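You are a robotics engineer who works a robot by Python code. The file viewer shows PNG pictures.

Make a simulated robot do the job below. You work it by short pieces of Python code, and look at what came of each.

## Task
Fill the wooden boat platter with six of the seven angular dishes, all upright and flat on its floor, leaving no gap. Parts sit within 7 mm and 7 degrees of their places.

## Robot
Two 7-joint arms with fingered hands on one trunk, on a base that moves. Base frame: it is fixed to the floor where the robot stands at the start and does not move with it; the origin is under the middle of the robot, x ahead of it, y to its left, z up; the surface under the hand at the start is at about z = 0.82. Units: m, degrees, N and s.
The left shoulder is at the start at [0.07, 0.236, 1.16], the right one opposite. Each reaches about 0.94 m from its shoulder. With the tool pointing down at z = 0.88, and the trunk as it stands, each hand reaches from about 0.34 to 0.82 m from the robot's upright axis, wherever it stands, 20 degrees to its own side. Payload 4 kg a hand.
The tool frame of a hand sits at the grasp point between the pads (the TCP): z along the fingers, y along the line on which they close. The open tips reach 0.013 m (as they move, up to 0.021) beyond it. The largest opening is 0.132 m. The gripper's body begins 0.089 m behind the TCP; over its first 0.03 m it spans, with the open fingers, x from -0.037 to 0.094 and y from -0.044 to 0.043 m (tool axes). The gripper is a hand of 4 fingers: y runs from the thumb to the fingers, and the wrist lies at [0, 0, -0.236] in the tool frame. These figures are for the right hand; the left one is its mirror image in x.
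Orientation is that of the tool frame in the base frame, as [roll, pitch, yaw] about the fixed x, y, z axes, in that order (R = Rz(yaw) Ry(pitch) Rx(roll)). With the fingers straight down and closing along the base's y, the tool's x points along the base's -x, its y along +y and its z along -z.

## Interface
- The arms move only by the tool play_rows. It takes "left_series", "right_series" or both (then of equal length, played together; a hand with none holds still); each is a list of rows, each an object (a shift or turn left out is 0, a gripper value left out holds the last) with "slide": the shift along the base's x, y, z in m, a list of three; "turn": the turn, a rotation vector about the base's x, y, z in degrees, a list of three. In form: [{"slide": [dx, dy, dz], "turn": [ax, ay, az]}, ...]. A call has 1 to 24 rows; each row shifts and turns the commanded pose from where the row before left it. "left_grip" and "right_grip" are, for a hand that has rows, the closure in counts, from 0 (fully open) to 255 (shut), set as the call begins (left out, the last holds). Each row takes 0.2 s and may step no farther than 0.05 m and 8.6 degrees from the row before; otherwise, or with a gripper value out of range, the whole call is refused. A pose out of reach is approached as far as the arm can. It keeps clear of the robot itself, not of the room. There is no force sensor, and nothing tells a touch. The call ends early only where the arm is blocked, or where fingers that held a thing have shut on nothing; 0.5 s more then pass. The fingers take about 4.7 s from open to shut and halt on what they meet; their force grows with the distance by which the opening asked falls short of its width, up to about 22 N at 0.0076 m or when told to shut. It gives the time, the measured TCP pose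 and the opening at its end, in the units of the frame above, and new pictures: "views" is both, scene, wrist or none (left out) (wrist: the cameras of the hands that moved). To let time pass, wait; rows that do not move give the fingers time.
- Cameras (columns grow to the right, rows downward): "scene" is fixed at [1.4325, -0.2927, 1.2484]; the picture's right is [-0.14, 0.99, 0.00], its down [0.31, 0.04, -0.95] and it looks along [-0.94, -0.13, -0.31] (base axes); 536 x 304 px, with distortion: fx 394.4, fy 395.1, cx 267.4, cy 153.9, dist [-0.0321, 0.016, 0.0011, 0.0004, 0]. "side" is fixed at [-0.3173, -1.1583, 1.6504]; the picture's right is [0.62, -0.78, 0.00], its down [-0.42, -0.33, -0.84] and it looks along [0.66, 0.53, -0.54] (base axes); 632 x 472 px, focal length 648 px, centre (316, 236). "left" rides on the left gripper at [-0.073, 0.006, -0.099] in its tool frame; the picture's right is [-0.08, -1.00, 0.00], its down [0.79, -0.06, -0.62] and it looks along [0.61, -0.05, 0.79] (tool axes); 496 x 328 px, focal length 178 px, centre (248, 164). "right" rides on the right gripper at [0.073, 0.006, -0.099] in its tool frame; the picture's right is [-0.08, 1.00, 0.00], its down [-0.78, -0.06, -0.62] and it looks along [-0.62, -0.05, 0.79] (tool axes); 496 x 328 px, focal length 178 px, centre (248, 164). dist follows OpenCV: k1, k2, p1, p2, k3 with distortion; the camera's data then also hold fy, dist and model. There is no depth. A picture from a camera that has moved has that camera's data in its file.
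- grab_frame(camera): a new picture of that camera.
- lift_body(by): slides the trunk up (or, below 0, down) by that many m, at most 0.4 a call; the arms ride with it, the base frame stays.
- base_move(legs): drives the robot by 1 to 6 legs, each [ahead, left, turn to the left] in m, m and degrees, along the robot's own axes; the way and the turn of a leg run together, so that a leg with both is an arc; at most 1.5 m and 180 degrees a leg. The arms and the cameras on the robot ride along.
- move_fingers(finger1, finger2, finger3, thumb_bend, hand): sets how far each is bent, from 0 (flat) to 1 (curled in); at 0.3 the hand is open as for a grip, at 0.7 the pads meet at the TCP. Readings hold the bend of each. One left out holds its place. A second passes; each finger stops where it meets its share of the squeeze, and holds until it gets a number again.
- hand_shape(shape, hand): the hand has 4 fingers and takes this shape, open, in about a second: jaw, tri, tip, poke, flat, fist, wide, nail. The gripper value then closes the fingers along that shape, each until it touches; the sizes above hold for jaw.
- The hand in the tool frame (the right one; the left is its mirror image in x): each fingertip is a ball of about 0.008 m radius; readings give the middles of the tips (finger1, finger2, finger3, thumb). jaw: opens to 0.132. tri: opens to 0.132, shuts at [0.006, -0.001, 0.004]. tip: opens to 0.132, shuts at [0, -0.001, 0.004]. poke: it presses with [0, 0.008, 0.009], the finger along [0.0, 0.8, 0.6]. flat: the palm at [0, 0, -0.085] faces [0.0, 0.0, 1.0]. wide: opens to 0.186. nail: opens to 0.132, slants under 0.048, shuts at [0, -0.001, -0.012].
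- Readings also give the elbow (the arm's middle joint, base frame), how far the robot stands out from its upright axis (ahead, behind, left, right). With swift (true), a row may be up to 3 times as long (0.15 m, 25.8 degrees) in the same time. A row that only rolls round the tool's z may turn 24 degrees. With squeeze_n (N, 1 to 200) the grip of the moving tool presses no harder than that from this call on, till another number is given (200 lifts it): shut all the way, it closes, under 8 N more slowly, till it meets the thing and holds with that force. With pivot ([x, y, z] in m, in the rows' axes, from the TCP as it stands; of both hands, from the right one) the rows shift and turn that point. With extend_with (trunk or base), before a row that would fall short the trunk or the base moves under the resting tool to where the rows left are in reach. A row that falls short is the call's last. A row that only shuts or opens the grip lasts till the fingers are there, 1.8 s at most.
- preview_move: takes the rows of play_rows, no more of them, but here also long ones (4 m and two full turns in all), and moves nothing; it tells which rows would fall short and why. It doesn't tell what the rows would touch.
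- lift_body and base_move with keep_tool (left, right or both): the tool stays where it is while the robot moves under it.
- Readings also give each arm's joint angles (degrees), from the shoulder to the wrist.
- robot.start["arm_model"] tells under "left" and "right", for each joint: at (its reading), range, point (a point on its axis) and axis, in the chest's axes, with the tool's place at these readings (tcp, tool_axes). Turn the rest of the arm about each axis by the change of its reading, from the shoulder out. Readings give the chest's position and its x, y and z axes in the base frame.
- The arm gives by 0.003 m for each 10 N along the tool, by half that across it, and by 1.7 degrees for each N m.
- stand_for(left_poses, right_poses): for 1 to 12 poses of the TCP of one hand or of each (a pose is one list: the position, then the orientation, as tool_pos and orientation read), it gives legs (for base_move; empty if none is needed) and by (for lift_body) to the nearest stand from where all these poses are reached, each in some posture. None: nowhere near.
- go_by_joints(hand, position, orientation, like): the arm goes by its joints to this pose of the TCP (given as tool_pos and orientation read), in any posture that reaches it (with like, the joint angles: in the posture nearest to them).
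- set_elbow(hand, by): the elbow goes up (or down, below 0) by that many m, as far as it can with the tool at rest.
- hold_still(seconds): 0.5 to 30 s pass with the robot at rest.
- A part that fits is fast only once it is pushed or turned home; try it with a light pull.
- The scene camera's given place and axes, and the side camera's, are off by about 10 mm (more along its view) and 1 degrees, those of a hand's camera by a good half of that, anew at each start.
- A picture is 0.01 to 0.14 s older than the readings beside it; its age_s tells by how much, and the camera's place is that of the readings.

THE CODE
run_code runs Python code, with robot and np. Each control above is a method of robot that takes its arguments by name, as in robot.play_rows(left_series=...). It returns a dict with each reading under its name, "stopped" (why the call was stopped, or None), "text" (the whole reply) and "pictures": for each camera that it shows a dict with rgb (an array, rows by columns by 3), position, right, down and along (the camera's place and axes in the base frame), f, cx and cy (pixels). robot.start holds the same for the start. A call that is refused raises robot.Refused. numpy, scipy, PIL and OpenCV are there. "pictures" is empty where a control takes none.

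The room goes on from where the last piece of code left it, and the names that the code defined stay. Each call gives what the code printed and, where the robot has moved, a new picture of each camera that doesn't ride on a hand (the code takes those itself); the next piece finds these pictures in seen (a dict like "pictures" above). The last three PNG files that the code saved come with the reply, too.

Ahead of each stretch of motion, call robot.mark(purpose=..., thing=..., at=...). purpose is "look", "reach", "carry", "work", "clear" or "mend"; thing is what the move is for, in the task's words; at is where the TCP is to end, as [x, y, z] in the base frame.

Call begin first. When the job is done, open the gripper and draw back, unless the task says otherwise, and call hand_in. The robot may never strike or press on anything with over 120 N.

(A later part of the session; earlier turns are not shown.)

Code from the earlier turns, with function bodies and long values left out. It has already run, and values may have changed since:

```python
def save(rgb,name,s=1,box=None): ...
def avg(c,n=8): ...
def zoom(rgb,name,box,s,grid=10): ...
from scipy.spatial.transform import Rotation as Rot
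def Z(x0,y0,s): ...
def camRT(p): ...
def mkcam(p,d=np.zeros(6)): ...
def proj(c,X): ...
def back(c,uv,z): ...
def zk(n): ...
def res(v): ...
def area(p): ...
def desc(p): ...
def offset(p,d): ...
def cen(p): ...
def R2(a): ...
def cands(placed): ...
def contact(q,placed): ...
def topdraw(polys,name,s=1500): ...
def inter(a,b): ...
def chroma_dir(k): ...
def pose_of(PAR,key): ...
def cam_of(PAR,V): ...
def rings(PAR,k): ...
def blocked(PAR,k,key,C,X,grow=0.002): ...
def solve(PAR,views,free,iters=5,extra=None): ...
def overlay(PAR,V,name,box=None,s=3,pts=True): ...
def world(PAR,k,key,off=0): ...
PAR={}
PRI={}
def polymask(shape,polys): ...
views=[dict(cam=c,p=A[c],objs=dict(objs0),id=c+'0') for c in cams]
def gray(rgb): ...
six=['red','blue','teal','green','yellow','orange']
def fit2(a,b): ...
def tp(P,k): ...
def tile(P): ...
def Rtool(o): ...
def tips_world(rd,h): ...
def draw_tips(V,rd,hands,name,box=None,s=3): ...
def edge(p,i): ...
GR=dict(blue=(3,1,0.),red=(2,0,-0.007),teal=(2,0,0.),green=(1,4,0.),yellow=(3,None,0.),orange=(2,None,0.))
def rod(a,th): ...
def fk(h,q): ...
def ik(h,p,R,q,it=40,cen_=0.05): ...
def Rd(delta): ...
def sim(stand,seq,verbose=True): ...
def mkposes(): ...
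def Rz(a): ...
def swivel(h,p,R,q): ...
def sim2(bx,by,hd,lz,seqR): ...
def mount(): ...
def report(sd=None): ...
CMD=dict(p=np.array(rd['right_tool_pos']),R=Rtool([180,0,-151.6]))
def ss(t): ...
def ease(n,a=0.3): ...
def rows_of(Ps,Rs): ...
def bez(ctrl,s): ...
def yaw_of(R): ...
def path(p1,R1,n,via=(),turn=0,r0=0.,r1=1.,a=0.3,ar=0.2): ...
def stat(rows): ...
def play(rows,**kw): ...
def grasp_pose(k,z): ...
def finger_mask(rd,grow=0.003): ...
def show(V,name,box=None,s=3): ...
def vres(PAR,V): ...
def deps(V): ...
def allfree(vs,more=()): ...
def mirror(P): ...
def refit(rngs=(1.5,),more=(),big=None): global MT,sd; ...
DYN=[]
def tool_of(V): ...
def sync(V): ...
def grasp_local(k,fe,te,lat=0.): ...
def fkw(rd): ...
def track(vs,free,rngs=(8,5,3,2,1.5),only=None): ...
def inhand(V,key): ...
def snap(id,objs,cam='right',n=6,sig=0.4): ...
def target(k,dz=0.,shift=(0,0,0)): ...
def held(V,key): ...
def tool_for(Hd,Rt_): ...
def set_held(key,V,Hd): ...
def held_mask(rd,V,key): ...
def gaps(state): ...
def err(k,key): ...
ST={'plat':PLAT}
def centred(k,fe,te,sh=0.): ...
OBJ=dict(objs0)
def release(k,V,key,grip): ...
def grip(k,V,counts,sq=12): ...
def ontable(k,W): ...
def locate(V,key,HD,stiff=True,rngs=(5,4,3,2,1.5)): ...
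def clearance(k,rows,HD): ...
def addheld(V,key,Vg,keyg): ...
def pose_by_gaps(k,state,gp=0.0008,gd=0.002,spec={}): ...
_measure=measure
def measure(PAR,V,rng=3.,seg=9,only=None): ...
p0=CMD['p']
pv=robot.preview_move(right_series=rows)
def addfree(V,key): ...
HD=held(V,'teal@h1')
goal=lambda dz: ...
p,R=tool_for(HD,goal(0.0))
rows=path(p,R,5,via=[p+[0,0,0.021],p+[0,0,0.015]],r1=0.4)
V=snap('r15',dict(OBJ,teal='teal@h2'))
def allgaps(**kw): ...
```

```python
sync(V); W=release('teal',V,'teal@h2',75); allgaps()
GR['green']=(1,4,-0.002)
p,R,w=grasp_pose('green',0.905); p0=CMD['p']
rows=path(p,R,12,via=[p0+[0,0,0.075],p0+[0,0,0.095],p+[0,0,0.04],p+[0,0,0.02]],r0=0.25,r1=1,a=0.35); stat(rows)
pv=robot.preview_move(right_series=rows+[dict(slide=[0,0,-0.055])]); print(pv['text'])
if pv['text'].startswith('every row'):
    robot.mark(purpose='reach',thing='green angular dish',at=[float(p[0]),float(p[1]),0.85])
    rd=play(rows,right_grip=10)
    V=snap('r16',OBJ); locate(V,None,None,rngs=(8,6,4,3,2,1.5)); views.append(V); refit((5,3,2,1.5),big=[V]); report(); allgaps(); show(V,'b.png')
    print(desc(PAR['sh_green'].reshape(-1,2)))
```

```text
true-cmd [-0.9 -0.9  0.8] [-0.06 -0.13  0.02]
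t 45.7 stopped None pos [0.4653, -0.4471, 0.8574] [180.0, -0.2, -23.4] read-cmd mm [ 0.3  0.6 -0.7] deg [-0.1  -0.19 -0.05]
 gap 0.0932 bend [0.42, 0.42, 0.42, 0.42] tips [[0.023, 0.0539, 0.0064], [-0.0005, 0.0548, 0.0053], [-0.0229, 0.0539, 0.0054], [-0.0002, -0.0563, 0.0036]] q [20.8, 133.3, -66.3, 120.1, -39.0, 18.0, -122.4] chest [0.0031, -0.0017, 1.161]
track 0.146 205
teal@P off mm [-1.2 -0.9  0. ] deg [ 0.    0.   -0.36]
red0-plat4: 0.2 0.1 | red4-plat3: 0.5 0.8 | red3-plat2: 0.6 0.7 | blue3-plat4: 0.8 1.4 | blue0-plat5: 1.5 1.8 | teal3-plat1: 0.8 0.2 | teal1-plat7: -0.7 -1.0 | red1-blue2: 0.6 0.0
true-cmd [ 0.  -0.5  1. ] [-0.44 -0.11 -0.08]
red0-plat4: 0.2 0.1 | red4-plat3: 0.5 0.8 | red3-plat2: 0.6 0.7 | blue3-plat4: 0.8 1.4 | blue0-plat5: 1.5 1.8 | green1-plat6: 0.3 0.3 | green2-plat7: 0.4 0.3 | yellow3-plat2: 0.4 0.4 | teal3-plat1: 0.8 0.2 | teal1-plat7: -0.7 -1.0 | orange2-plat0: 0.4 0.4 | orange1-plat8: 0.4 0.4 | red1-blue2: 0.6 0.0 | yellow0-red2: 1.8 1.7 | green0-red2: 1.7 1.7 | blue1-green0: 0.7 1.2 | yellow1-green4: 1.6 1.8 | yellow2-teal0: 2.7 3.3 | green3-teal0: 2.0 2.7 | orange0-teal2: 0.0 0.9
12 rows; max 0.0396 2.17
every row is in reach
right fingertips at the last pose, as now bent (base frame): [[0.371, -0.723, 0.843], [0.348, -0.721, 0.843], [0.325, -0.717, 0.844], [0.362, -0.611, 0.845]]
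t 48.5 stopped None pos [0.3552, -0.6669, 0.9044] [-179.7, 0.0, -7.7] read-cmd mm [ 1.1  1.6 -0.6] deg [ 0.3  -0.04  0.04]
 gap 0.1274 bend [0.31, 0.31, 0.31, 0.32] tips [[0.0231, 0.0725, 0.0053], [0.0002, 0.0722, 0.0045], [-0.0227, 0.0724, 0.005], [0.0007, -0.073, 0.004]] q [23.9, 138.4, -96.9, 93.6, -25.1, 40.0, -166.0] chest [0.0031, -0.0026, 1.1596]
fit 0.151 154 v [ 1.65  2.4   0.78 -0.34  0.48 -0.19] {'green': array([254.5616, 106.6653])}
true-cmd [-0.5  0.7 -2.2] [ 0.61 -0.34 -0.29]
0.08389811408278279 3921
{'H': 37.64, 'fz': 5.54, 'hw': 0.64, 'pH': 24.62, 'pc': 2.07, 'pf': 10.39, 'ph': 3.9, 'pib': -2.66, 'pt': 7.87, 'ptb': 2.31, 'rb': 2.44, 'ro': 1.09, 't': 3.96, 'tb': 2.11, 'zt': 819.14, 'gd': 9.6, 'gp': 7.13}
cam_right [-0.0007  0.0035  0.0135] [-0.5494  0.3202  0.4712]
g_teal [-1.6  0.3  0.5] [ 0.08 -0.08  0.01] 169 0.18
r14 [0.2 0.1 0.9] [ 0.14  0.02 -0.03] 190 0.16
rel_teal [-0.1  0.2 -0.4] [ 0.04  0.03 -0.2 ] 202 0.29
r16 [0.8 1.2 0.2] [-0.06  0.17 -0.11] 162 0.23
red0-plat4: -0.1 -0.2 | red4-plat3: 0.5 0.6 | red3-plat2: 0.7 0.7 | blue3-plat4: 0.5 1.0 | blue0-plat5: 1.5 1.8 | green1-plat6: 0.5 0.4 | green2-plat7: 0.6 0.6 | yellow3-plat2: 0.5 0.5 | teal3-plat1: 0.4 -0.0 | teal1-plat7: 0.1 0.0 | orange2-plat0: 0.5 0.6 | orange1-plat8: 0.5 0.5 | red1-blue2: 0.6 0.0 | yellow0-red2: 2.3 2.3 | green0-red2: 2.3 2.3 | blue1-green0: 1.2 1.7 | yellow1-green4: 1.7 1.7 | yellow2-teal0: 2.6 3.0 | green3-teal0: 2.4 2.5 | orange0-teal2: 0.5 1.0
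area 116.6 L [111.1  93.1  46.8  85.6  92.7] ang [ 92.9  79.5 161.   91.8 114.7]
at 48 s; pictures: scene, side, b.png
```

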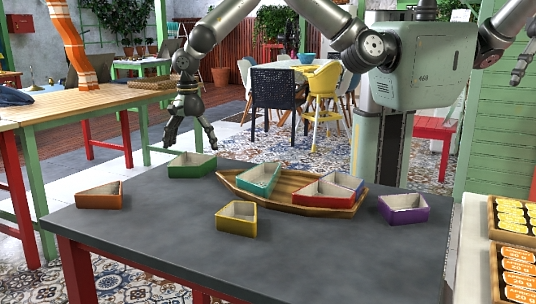

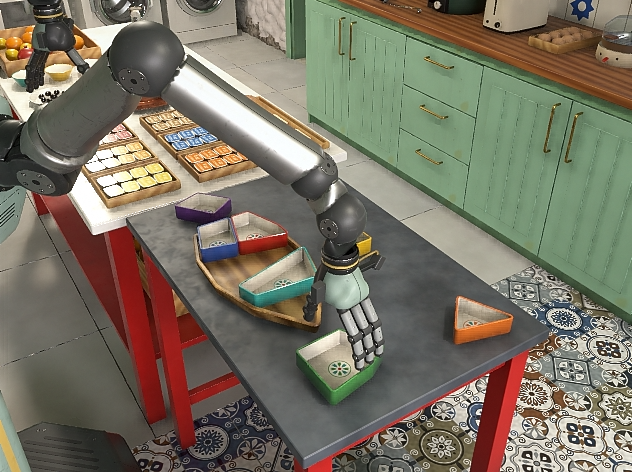

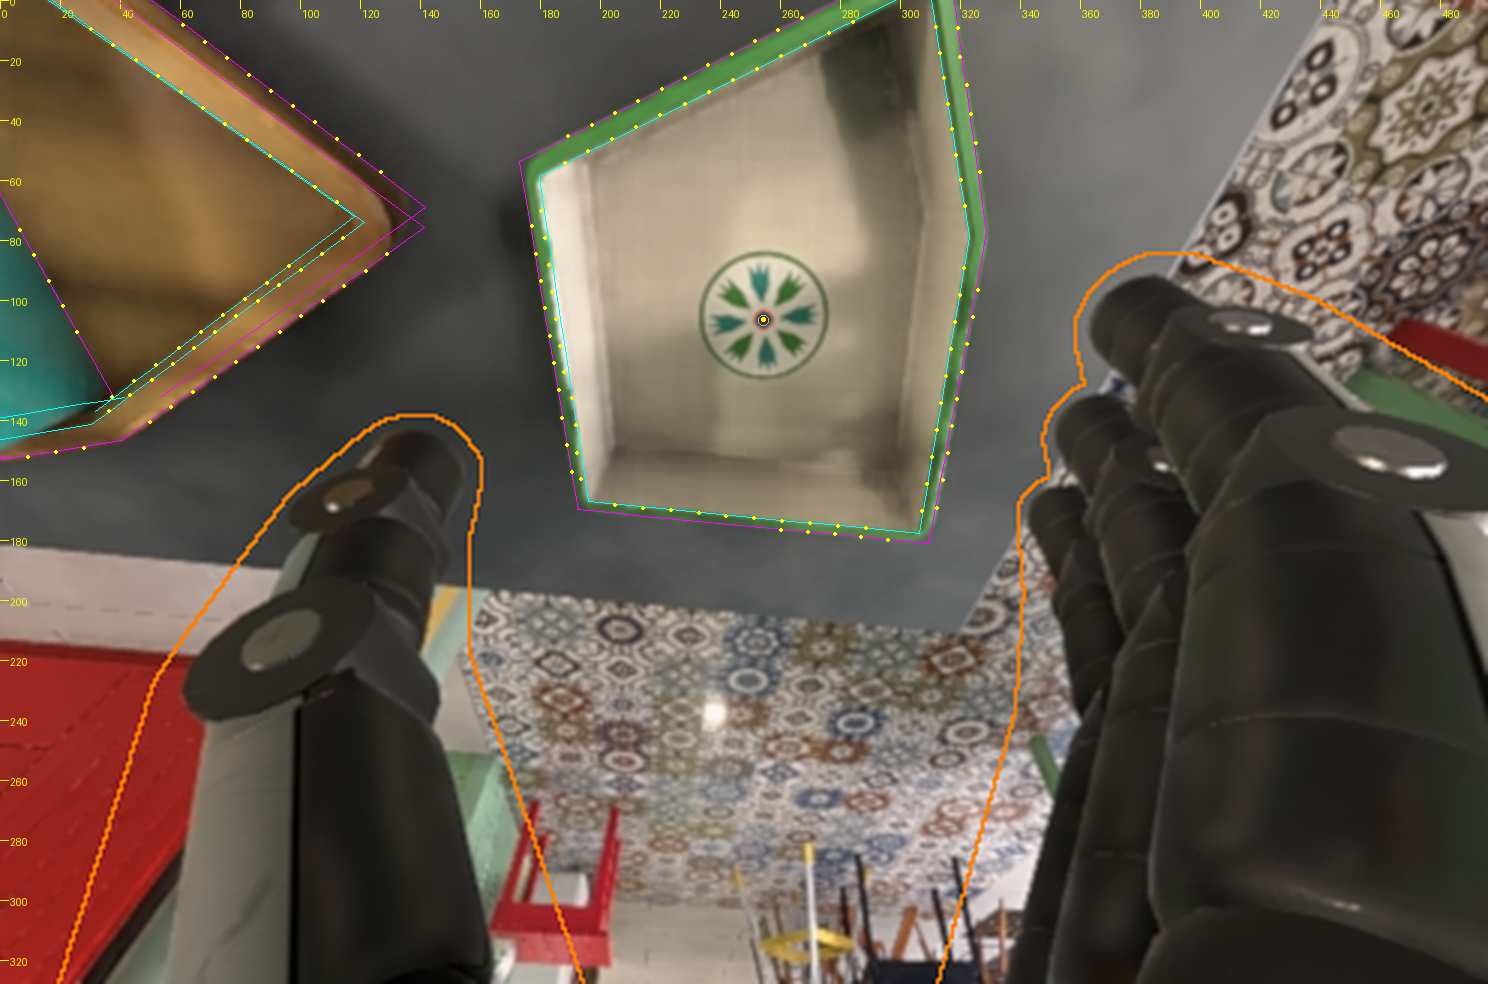

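```python
sync(V); top=PAR['zt'][0]+PAR['H'][0]
p,R,w=grasp_pose('green',top-0.0065); print(p,w)
rows=path(p,R,5,via=[p+[0,0,0.04]],r1=0.6); stat(rows)
rd=play(rows)
V=snap('r17',OBJ); locate(V,None,None); views.append(V); sync(V)
def grip(k,V,counts,sq=12):
    rd=play([dict(slide=[0,0,0])],right_grip=counts,squeeze_n=sq)
    key=k+'@g'; OBJ[k]=key; W=snap('g_'+k,OBJ); c0=mkcam(V['p'],PAR['v_'+V['id']]); c=mkcam(W['p'])
    PAR['v_'+W['id']]=np.r_[c['R']@(c0['t']-c['t']),Rot.from_matrix(c0['R']@c['R'].T).as_rotvec()]
    PAR[key]=PAR[k+'@0'].copy(); PRI[key]=(PAR[key].copy(),np.array([0.003,0.003,0.05])); W['mask']=held_mask(rd,W,key)
    track([W],[key,'v_'+W['id']],rngs=(8,6,4,3,2,1.5)); print('moved',np.round((PAR[key]-PAR[k+'@0'])*[1e3,1e3,57.3],1),inhand(W,key)[0],W['fl'])
    return W
V=grip('green',V,62); show(V,'a.png')
```

```text
true-cmd [ 0.3  0.8 -2.1] [ 0.49 -0.04 -0.05]
[ 0.3546 -0.6684  0.8503] 0.11147940326830307
5 rows; max 0.0144 0.18
t 49.8 stopped None pos [0.3564, -0.6677, 0.8501] [179.8, -0.1, -7.2] read-cmd mm [ 1.8  0.7 -0.2] deg [-0.21 -0.07  0.63]
 gap 0.1274 bend [0.31, 0.31, 0.31, 0.32] tips [[0.0231, 0.0725, 0.0053], [0.0002, 0.0722, 0.0045], [-0.0227, 0.0724, 0.005], [0.0007, -0.073, 0.004]] q [17.9, 132.0, -102.0, 93.9, -10.9, 35.5, -158.7] chest [0.0033, -0.003, 1.1596]
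fit 0.109 134 v [-0.71  2.76  0.72 -0.34  0.04 -0.06] {'green': array([256.152 , 133.3037])}
true-cmd [ 0.2  1.6 -0.2] [-0.15 -0.26  0.51]
true-cmd [ 0.2  1.6 -0.2] [-0.15 -0.26  0.51]
t 51.2 stopped None pos [0.3567, -0.6673, 0.8502] [179.8, -0.1, -7.2] read-cmd mm [ 1.9 -0.5  0.2] deg [-0.06  0.19  0.12]
 gap 0.1107 bend [0.37, 0.37, 0.37, 0.37] tips [[0.0226, 0.0614, 0.0057], [0.0004, 0.0617, 0.0054], [-0.0227, 0.0626, 0.0054], [0.0, -0.0625, 0.0046]] q [17.9, 132.1, -101.9, 94.0, -10.9, 35.4, -158.7] chest [0.0033, -0.0027, 1.1595]
track 0.116 145
moved [0.4 2.  0.2] [ 0.0005  0.0038 -0.0066] {'green': array([253.65  , 133.9105])}
at 51 s; pictures: scene, side, a.png
```

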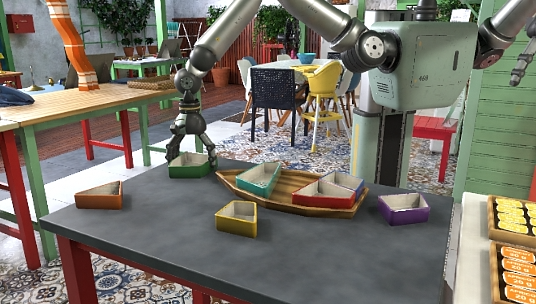

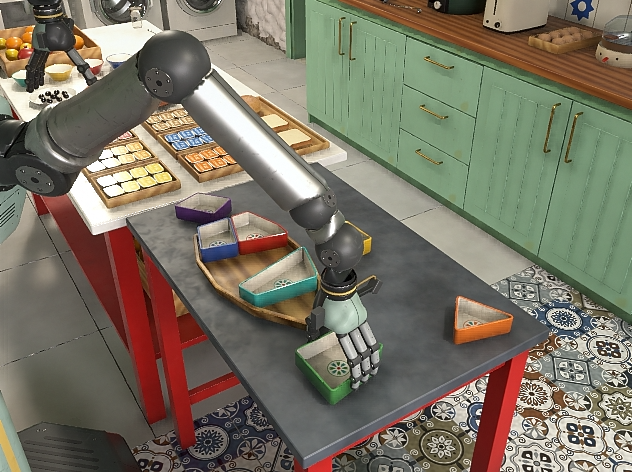

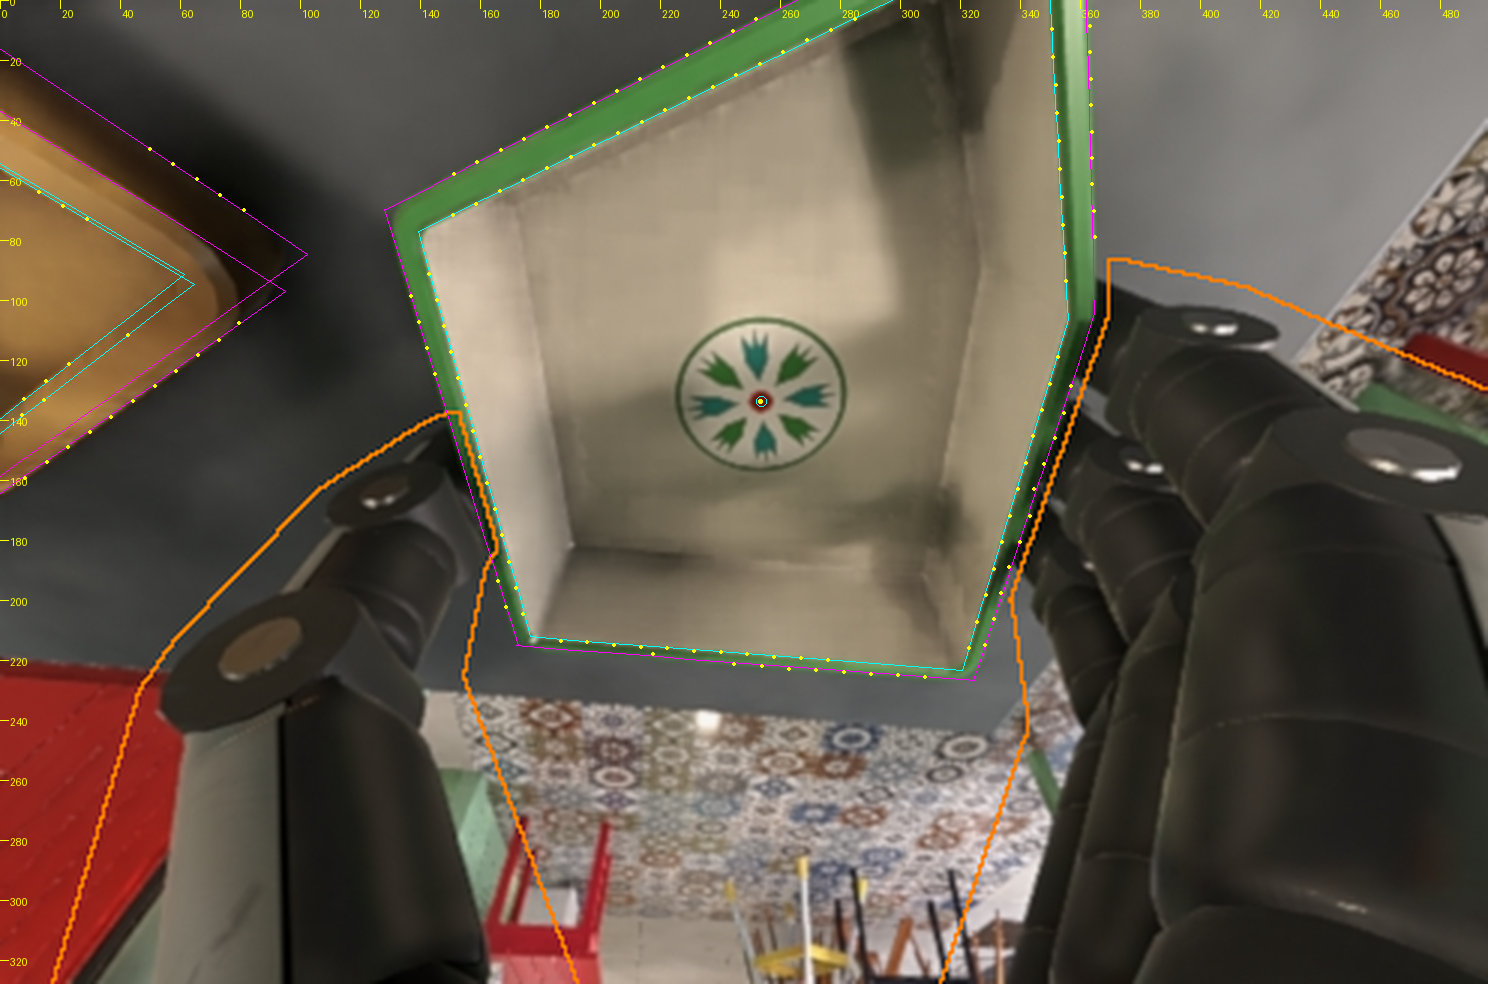

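```python
views.append(V); DYN.append('green@g'); refit((1.5,)); report(); Vg=V; sync(V); HD=held(V,'green@g')
goal=pose_by_gaps('green',ST,gp=0.0,gd=0.002)
p,R=tool_for(HD,goal(0.045)); p0=CMD['p']; print(p,yaw_of(R)-yaw_of(CMD['R']))
rows=path(p,R,19,via=[p0+[0,0,0.10],p0+[0,0,0.13],p+[0,0,0.045],p+[0,0,0.03]],turn=-104,r0=0.16,r1=0.95,ar=0.17,a=0.25); stat(rows)
pv=robot.preview_move(right_series=rows+[dict(slide=[0,0,-0.045])]); print(pv['text'])
if pv['text'].startswith('every row') and clearance('green',rows,HD)>5:
    robot.mark(purpose='carry',thing='green angular dish',at=[float(x) for x in p-[0,0,0.045]])
    rd=play(rows)
    V=snap('r18',dict(OBJ,green='green@h1')); locate(V,'green@h1',HD,rngs=(8,6,4,3,2,1.5)); err('green','green@h1'); gaps(dict(ST,green='green@h1'))
    show(V,'a.png')
```

```text
0.0828414045225192 4199
{'H': 37.58, 'fz': 5.56, 'hw': 0.57, 'pH': 24.63, 'pc': 2.08, 'pf': 10.41, 'ph': 3.73, 'pib': -2.65, 'pt': 7.88, 'ptb': 2.21, 'rb': 2.44, 'ro': 0.94, 't': 3.95, 'tb': 2.11, 'zt': 819.16, 'gd': 9.63, 'gp': 7.13}
cam_right [-0.0008  0.0036  0.0135] [-0.5558  0.2979  0.5099]
rel_teal [ 0.  -0.1 -0.6] [ 0.03  0.03 -0.2 ] 204 0.28
r16 [ 0.7  0.6 -0.2] [-0.03  0.1  -0.1 ] 159 0.21
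r17 [-0.2  1.4  0.4] [-0.01  0.12  0.04] 134 0.16
g_green [-0.6  1.3  0.4] [0.03 0.07 0.05] 145 0.16
true-cmd [ 0.9  0.1 -0. ] [0.07 0.29 0.09]
GOAL red0-plat4: -0.0 -0.1 | red4-plat3: 0.6 0.7 | red3-plat2: 0.8 0.7 | blue3-plat4: 0.5 1.1 | blue0-plat5: 1.5 1.8 | green1-plat6: -0.1 0.1 | green2-plat7: 0.0 0.3 | teal3-plat1: 0.4 -0.0 | teal1-plat7: 0.2 0.0 | red1-blue2: 0.6 0.0 | green0-red2: 2.4 2.8 | blue1-green0: 1.7 1.9 | green3-teal0: 2.0 2.5
vs tiling [-0.5 -0.   0.2]
[ 0.4428 -0.3379  0.9054] -103.63858141300874
19 rows; max 0.0296 8.27
every row is in reach
right fingertips at the last pose, as now bent (base frame): [[0.376, -0.338, 0.855], [0.385, -0.316, 0.855], [0.393, -0.295, 0.855], [0.501, -0.361, 0.856]]
clearance [None, None, None, None, None, 64, 72, 76, 55, 55, 54, 52, 49, 44, 38, 30, 20, 11, 7]
t 55.7 stopped None pos [0.4418, -0.3385, 0.905] [179.7, -0.2, -110.7] read-cmd mm [-1.  -0.6 -0.4] deg [-0.12  0.28  0.16]
 gap 0.1102 bend [0.37, 0.37, 0.37, 0.37] tips [[0.0226, 0.0614, 0.0057], [0.0004, 0.0617, 0.0054], [-0.0227, 0.0626, 0.0054], [0.0, -0.0625, 0.0046]] q [41.5, 127.8, -52.3, 136.5, -67.2, 15.7, -19.2] chest [0.0032, 0.0004, 1.1605]
fit 0.114 172 v [ 1.81 -0.19 -0.76 -0.02  0.15 -0.16] {'green': array([253.7414, 133.964 ])}
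true-cmd [-1.5 -1.6  1.4] [-0.16  0.28 -0.13]
in-hand change [-0.1  0.1  0. ] [ 0.02 -0.03 -0.  ]
green@h1 off mm [-2.2 -1.6 46.4] deg [-0.14  0.24  0.02]
red0-plat4: -0.0 -0.1 | red4-plat3: 0.6 0.7 | red3-plat2: 0.8 0.7 | blue3-plat4: 0.5 1.1 | blue0-plat5: 1.5 1.8 | green1-plat6: -1.0 -1.0 | green2-plat7: -1.6 -1.5 | teal3-plat1: 0.4 -0.0 | teal1-plat7: 0.2 0.0 | red1-blue2: 0.6 0.0 | green0-red2: 4.7 4.9 | blue1-green0: 3.8 4.2 | green3-teal0: 0.4 0.7
at 56 s; pictures: scene, side, a.png
```

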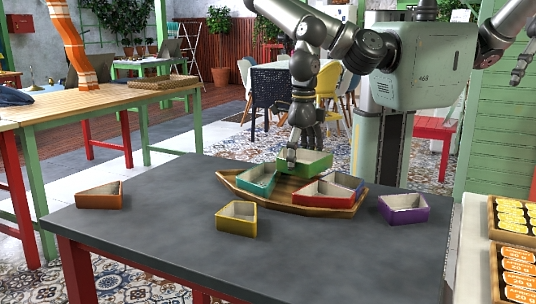

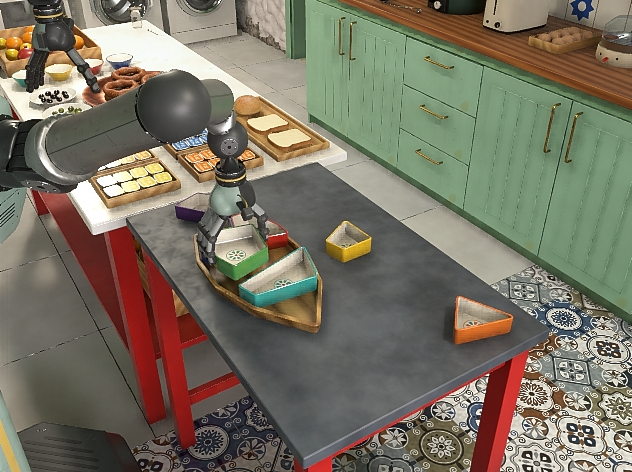

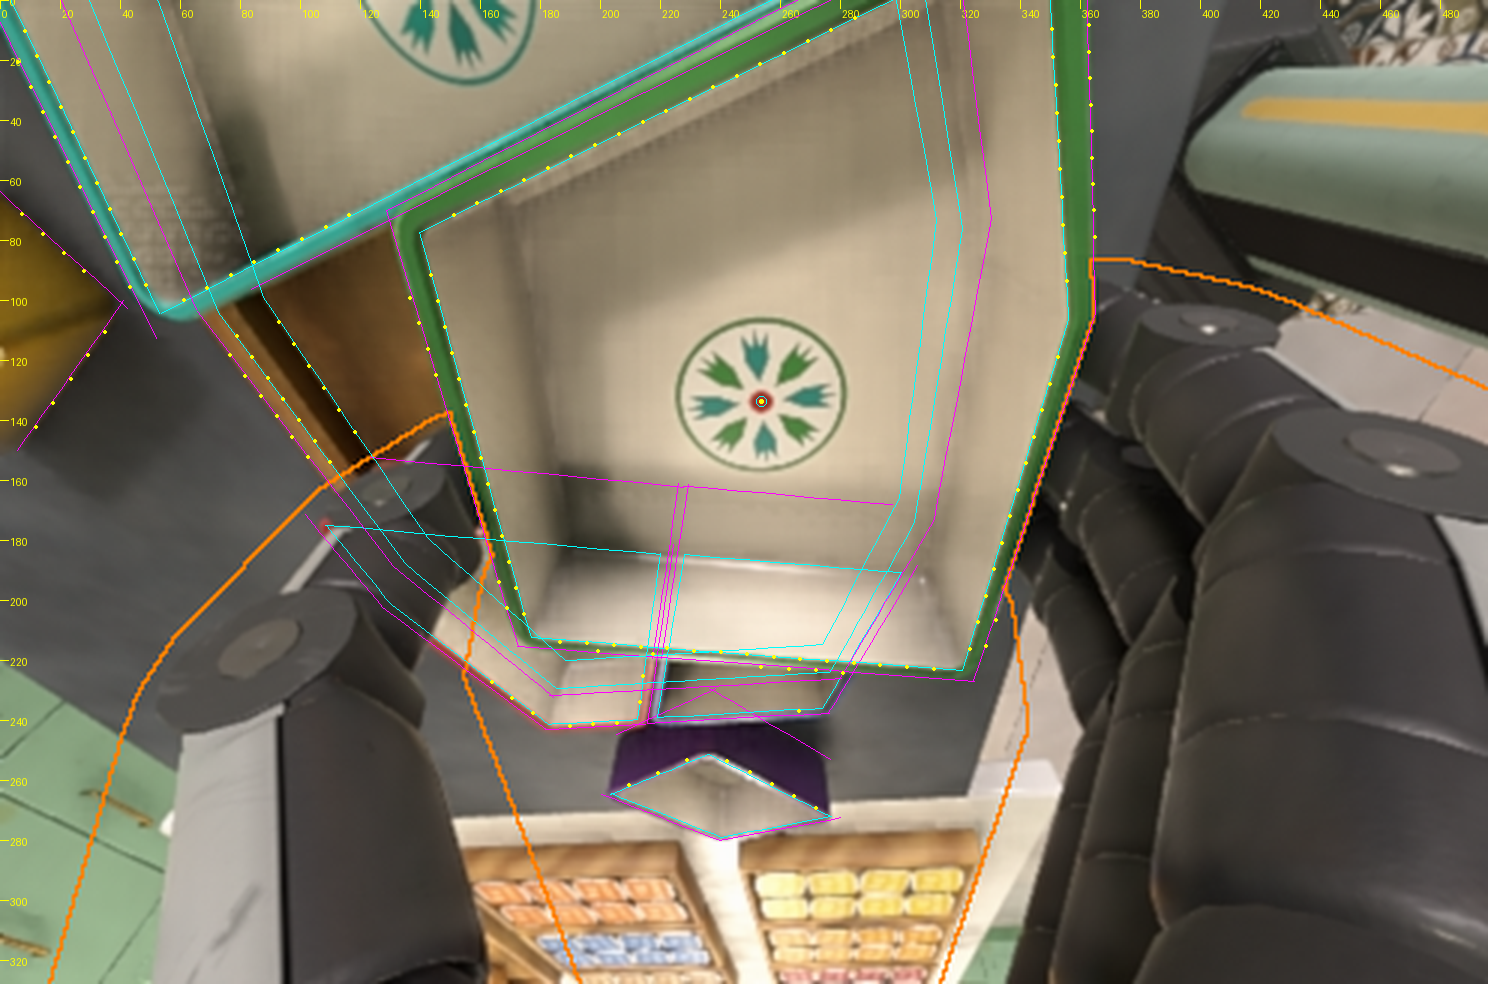

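```python
addheld(V,'green@h1',Vg,'green@g'); refit((1.5,)); err('green','green@h1'); sync(V); HD=held(V,'green@h1')
goal=pose_by_gaps('green',ST,gp=0.0,gd=0.002)
p,R=tool_for(HD,goal(0.0)); rows=path(p,R,8,via=[p+[0,0,0.045],p+[0,0,0.044],p+[0,0,0.03]],r1=0.25); stat(rows)
rd=play(rows)
V=snap('r19',dict(OBJ,green='green@h2')); locate(V,'green@h2',HD); err('green','green@h2'); allgaps(green='green@h2'); show(V,'a.png'); zoom(avg('side',4)['rgb'],'b.png',(180,200,340,335),8)
```

```text
0.08207156744007954 4354
green@h1 off mm [-2.2 -1.7 46.4] deg [-0.12  0.33  0.13]
true-cmd [-1.4 -1.8  1.3] [-0.1   0.28 -0.07]
GOAL red0-plat4: -0.2 -0.3 | red4-plat3: 0.6 0.7 | red3-plat2: 0.8 0.7 | blue3-plat4: 0.4 0.9 | blue0-plat5: 1.4 1.8 | green1-plat6: -0.1 0.2 | green2-plat7: 0.1 0.3 | teal3-plat1: 0.4 -0.0 | teal1-plat7: 0.2 0.1 | red1-blue2: 0.6 0.0 | green0-red2: 2.5 3.0 | blue1-green0: 1.9 2.0 | green3-teal0: 2.2 2.7
vs tiling [-0.5  0.1  0.2]
8 rows; max 0.0083 0.18
t 57.5 stopped None pos [0.444, -0.3366, 0.86] [-180.0, 0.0, -110.7] read-cmd mm [ 1.   1.3 -0.3] deg [-0.06 -0.02  0.19]
 gap 0.1101 bend [0.37, 0.37, 0.37, 0.37] tips [[0.0226, 0.0614, 0.0057], [0.0, 0.0629, 0.0057], [-0.0227, 0.0626, 0.0054], [0.0, -0.0625, 0.0046]] q [40.0, 123.6, -59.2, 135.5, -62.5, 7.9, -19.4] chest [0.0033, 0.0005, 1.1606]
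fit 0.063 188 v [ 0.39  0.07 -0.15  0.19  0.09  0.01] {'green': array([253.9266, 134.0397])}
true-cmd [1.6 0.1 0. ] [ 0.04 -0.13  0.01]
in-hand change [ 0.1  0.1 -0.1] [0.04 0.14 0.06]
green@h2 off mm [1.  0.2 0.2] deg [-0.1  -0.13  0.12]
red0-plat4: -0.2 -0.3 | red4-plat3: 0.6 0.7 | red3-plat2: 0.8 0.7 | blue3-plat4: 0.4 0.9 | blue0-plat5: 1.4 1.8 | green1-plat6: 1.3 1.5 | green2-plat7: 1.6 1.8 | yellow3-plat2: 0.6 0.6 | teal3-plat1: 0.4 -0.0 | teal1-plat7: 0.2 0.1 | orange2-plat0: 0.6 0.6 | orange1-plat8: 0.6 0.6 | red1-blue2: 0.6 0.0 | yellow0-red2: 2.6 2.5 | green0-red2: 1.6 2.0 | blue1-green0: 0.9 1.1 | yellow1-green4: 1.0 1.1 | yellow2-teal0: 2.8 3.0 | green3-teal0: 2.5 2.9 | orange0-teal2: 0.7 1.1
at 57 s; pictures: scene, side, a.png, b.png
```

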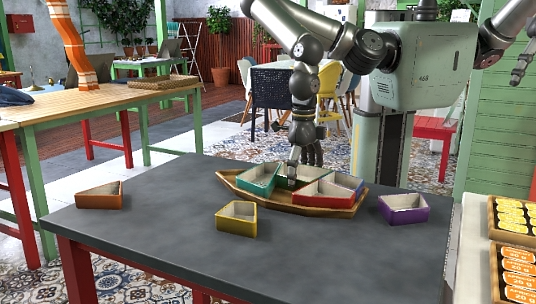

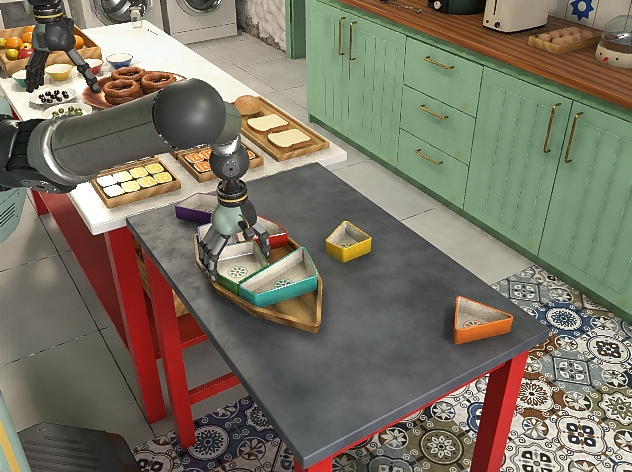

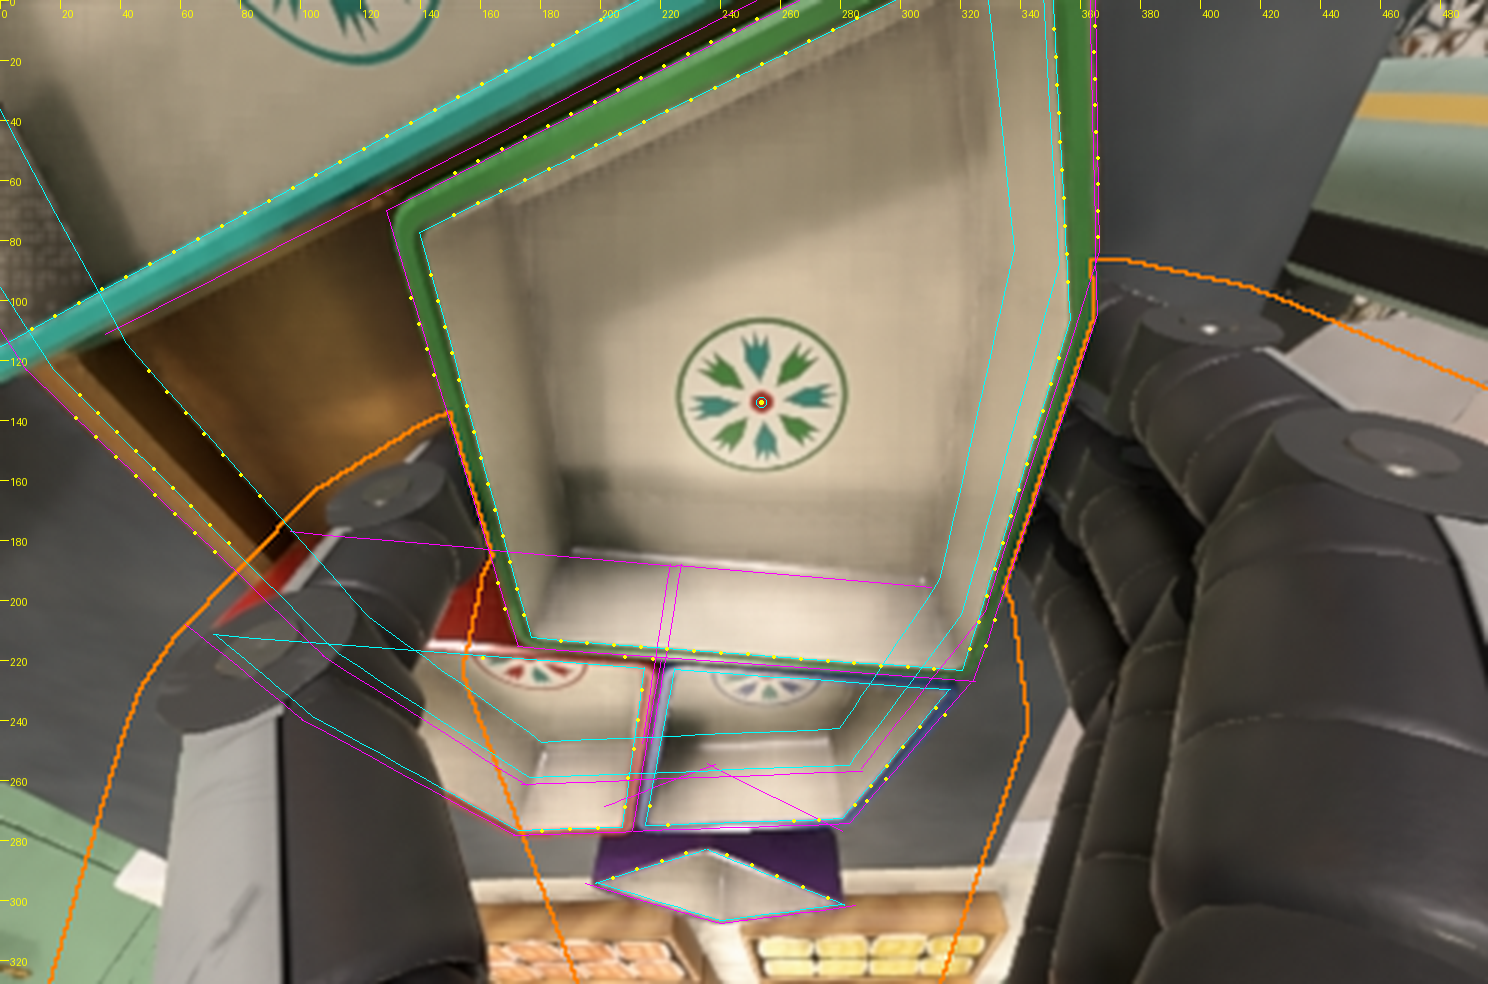

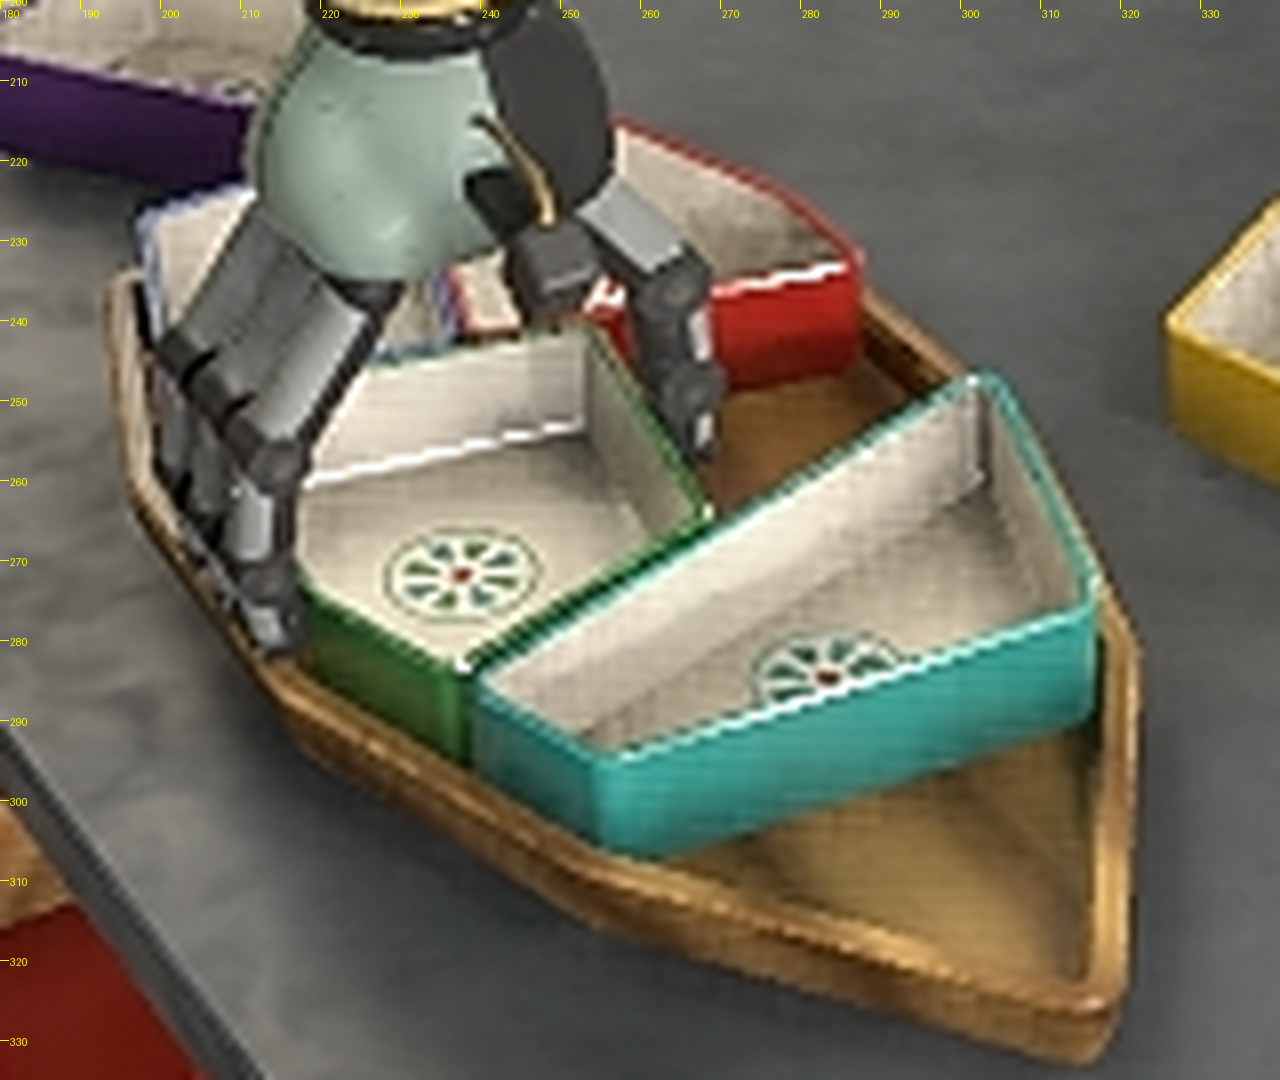

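```python
addheld(V,'green@h2',Vg,'green@g'); sync(V); HD=held(V,'green@h2')
goal=pose_by_gaps('green',ST,gp=-0.0004,gd=0.002)
p,R=tool_for(HD,goal(0.0)); rows=path(p,R,1); print(rows)
rd=play(rows)
V=snap('r20',dict(OBJ,green='green@h3')); locate(V,'green@h3',HD); err('green','green@h3'); sync(V)
W=release('green',V,'green@h3',0); allgaps()
GR['yellow']=(3,None,0.); print(grasp_local('yellow',*GR['yellow']))
p,R,w=grasp_pose('yellow',0.90); p0=CMD['p']
def path2(p1,R1,n,via=(),turn=0,r0=0.,r1=1.,a0=0.1,a1=0.6,ar=0.2):
    t=(np.arange(n)+0.5)/n; v=np.minimum(1,np.minimum(t/a0,(1-t)/a1)); s=np.r_[0,np.cumsum(v)/v.sum()]
    Ps=bez([CMD['p'],*via,p1],s); rows=path(p1,R1,n,via,turn,r0,r1,ar=ar)
    for i,r in enumerate(rows): r['slide']=[float(x) for x in Ps[i+1]-Ps[i]]
    return rows
rows=path2(p,R,13,via=[p0+[0,0,0.07],p0+[0,0,0.09],p+[0,0,0.04],p+[0,0,0.02]],r0=0.15,r1=1,a0=0.1); stat(rows); print(np.round([r['slide'] for r in rows[:4]],4))
pv=robot.preview_move(right_series=rows+[dict(slide=[0,0,-0.05])]); print(pv['text'])
if pv['text'].startswith('every row'):
    robot.mark(purpose='reach',thing='yellow angular dish',at=[float(p[0]),float(p[1]),0.85])
    rd=play(rows,right_grip=205)
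    V=snap('r21',OBJ); locate(V,None,None,rngs=(8,6,4,3,2,1.5)); show(V,'b.png')
```

```text
true-cmd [1.6 0.1 0. ] [ 0.04 -0.13  0.01]
GOAL red0-plat4: -0.2 -0.3 | red4-plat3: 0.6 0.7 | red3-plat2: 0.8 0.7 | blue3-plat4: 0.4 0.9 | blue0-plat5: 1.4 1.8 | green1-plat6: -0.5 -0.2 | green2-plat7: -0.3 -0.0 | teal3-plat1: 0.4 -0.0 | teal1-plat7: 0.2 0.1 | red1-blue2: 0.6 0.0 | green0-red2: 2.5 3.0 | blue1-green0: 2.0 2.1 | green3-teal0: 2.3 2.8
vs tiling [-0.9  0.2  0.2]
[{'slide': [-0.0018226805665592094, -2.9247110279739807e-05, -0.00018636542103589449], 'turn': [0.10163654575308814, 0.1253701118945918, 0.057706581715729406]}]
t 57.9 stopped None pos [0.4438, -0.3375, 0.8614] [-180.0, 0.0, -110.7] read-cmd mm [1.1 0.3 1.3] deg [-0.21 -0.01  0.12]
 gap 0.1101 bend [0.37, 0.37, 0.37, 0.37] tips [[0.0226, 0.0614, 0.0057], [0.0002, 0.0619, 0.0061], [-0.0227, 0.0626, 0.0054], [0.0002, -0.0628, 0.0038]] q [40.0, 123.7, -59.3, 135.8, -62.4, 7.9, -19.3] chest [0.0034, 0.0004, 1.1606]
fit 0.077 198 v [-0.17 -1.01  0.52  0.15  0.07 -0.04] {'green': array([253.7232, 134.0873])}
true-cmd [0.6 0.2 0.1] [-0.11 -0.08 -0.07]
in-hand change [-0.  -0.2 -0. ] [ 0.06 -0.04 -0.03]
green@h3 off mm [-0.   0.3  0.1] deg [-0.09 -0.15  0.14]
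true-cmd [0.6 0.2 0.1] [-0.11 -0.08 -0.07]
t 59.2 stopped None pos [0.4416, -0.3369, 0.8598] [-179.9, 0.0, -110.7] read-cmd mm [-1.7  0.7 -0.4] deg [-0.13 -0.03  0.19]
 gap 0.1317 bend [0.3, 0.3, 0.3, 0.3] tips [[0.0228, 0.0741, 0.0051], [-0.0007, 0.0734, 0.0062], [-0.0236, 0.0742, 0.005], [-0.0001, -0.0753, 0.0035]] q [40.1, 123.7, -59.6, 136.0, -62.2, 7.5, -19.3] chest [0.0031, 0.0004, 1.1605]
track 0.077 202
green@P off mm [-0.2  0.3  0. ] deg [0.   0.   0.04]
red0-plat4: -0.2 -0.3 | red4-plat3: 0.6 0.7 | red3-plat2: 0.8 0.7 | blue3-plat4: 0.4 0.9 | blue0-plat5: 1.4 1.8 | green1-plat6: 0.3 0.4 | green2-plat7: 0.4 0.5 | teal3-plat1: 0.4 -0.0 | teal1-plat7: 0.2 0.1 | red1-blue2: 0.6 0.0 | green0-red2: 2.2 2.5 | blue1-green0: 1.4 1.7 | green3-teal0: 2.6 2.8
true-cmd [-1.   0.3 -0.9] [-0.03 -0.08  0.05]
red0-plat4: -0.2 -0.3 | red4-plat3: 0.6 0.7 | red3-plat2: 0.8 0.7 | blue3-plat4: 0.4 0.9 | blue0-plat5: 1.4 1.8 | green1-plat6: 0.3 0.4 | green2-plat7: 0.4 0.5 | yellow3-plat2: 0.6 0.6 | teal3-plat1: 0.4 -0.0 | teal1-plat7: 0.2 0.1 | orange2-plat0: 0.6 0.6 | orange1-plat8: 0.6 0.6 | red1-blue2: 0.6 0.0 | yellow0-red2: 2.6 2.5 | green0-red2: 2.2 2.5 | blue1-green0: 1.4 1.7 | yellow1-green4: 2.1 2.2 | yellow2-teal0: 2.8 3.0 | green3-teal0: 2.6 2.8 | orange0-teal2: 0.7 1.1
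(array([-0.0425,  0.0043]), np.float64(177.24281637140618), 0.004, (np.float64(0.0010764777886072701), np.float64(0.04610203644817342)))
13 rows; max 0.0328 2.05
[[ 0.0001 -0.0001  0.0126]
 [ 0.0058 -0.0038  0.0317]
 [ 0.0212 -0.0138  0.02  ]
 [ 0.0266 -0.0174  0.008 ]]
every row is in reach
right fingertips at the last pose, as now bent (base frame): [[0.549, -0.475, 0.846], [0.55, -0.452, 0.845], [0.552, -0.429, 0.846], [0.699, -0.46, 0.846]]
t 62.3 stopped None pos [0.6238, -0.4558, 0.9007] [179.7, 0.2, -93.0] read-cmd mm [-0.9  0.6  0.7] deg [ 0.21  0.29 -0.24]
 gap 0.0278 bend [0.62, 0.62, 0.62, 0.61] tips [[0.0227, 0.0209, 0.0051], [-0.0004, 0.0201, 0.0051], [-0.0224, 0.0204, 0.0059], [-0.0006, -0.024, 0.0028]] q [4.9, 115.4, -30.9, 86.2, -66.2, 27.0, -64.6] chest [0.0043, -0.0013, 1.1596]
fit 0.117 104 v [ 0.45  1.47 -1.22 -0.06 -0.28 -0.01] {'teal': array([427.1981, 108.7244]), 'yellow': array([201.4775, 116.1685])}
true-cmd [-0.5 -0.9  0.2] [ 0.03  0.53 -0.02]
at 62 s; pictures: scene, side, b.png
```

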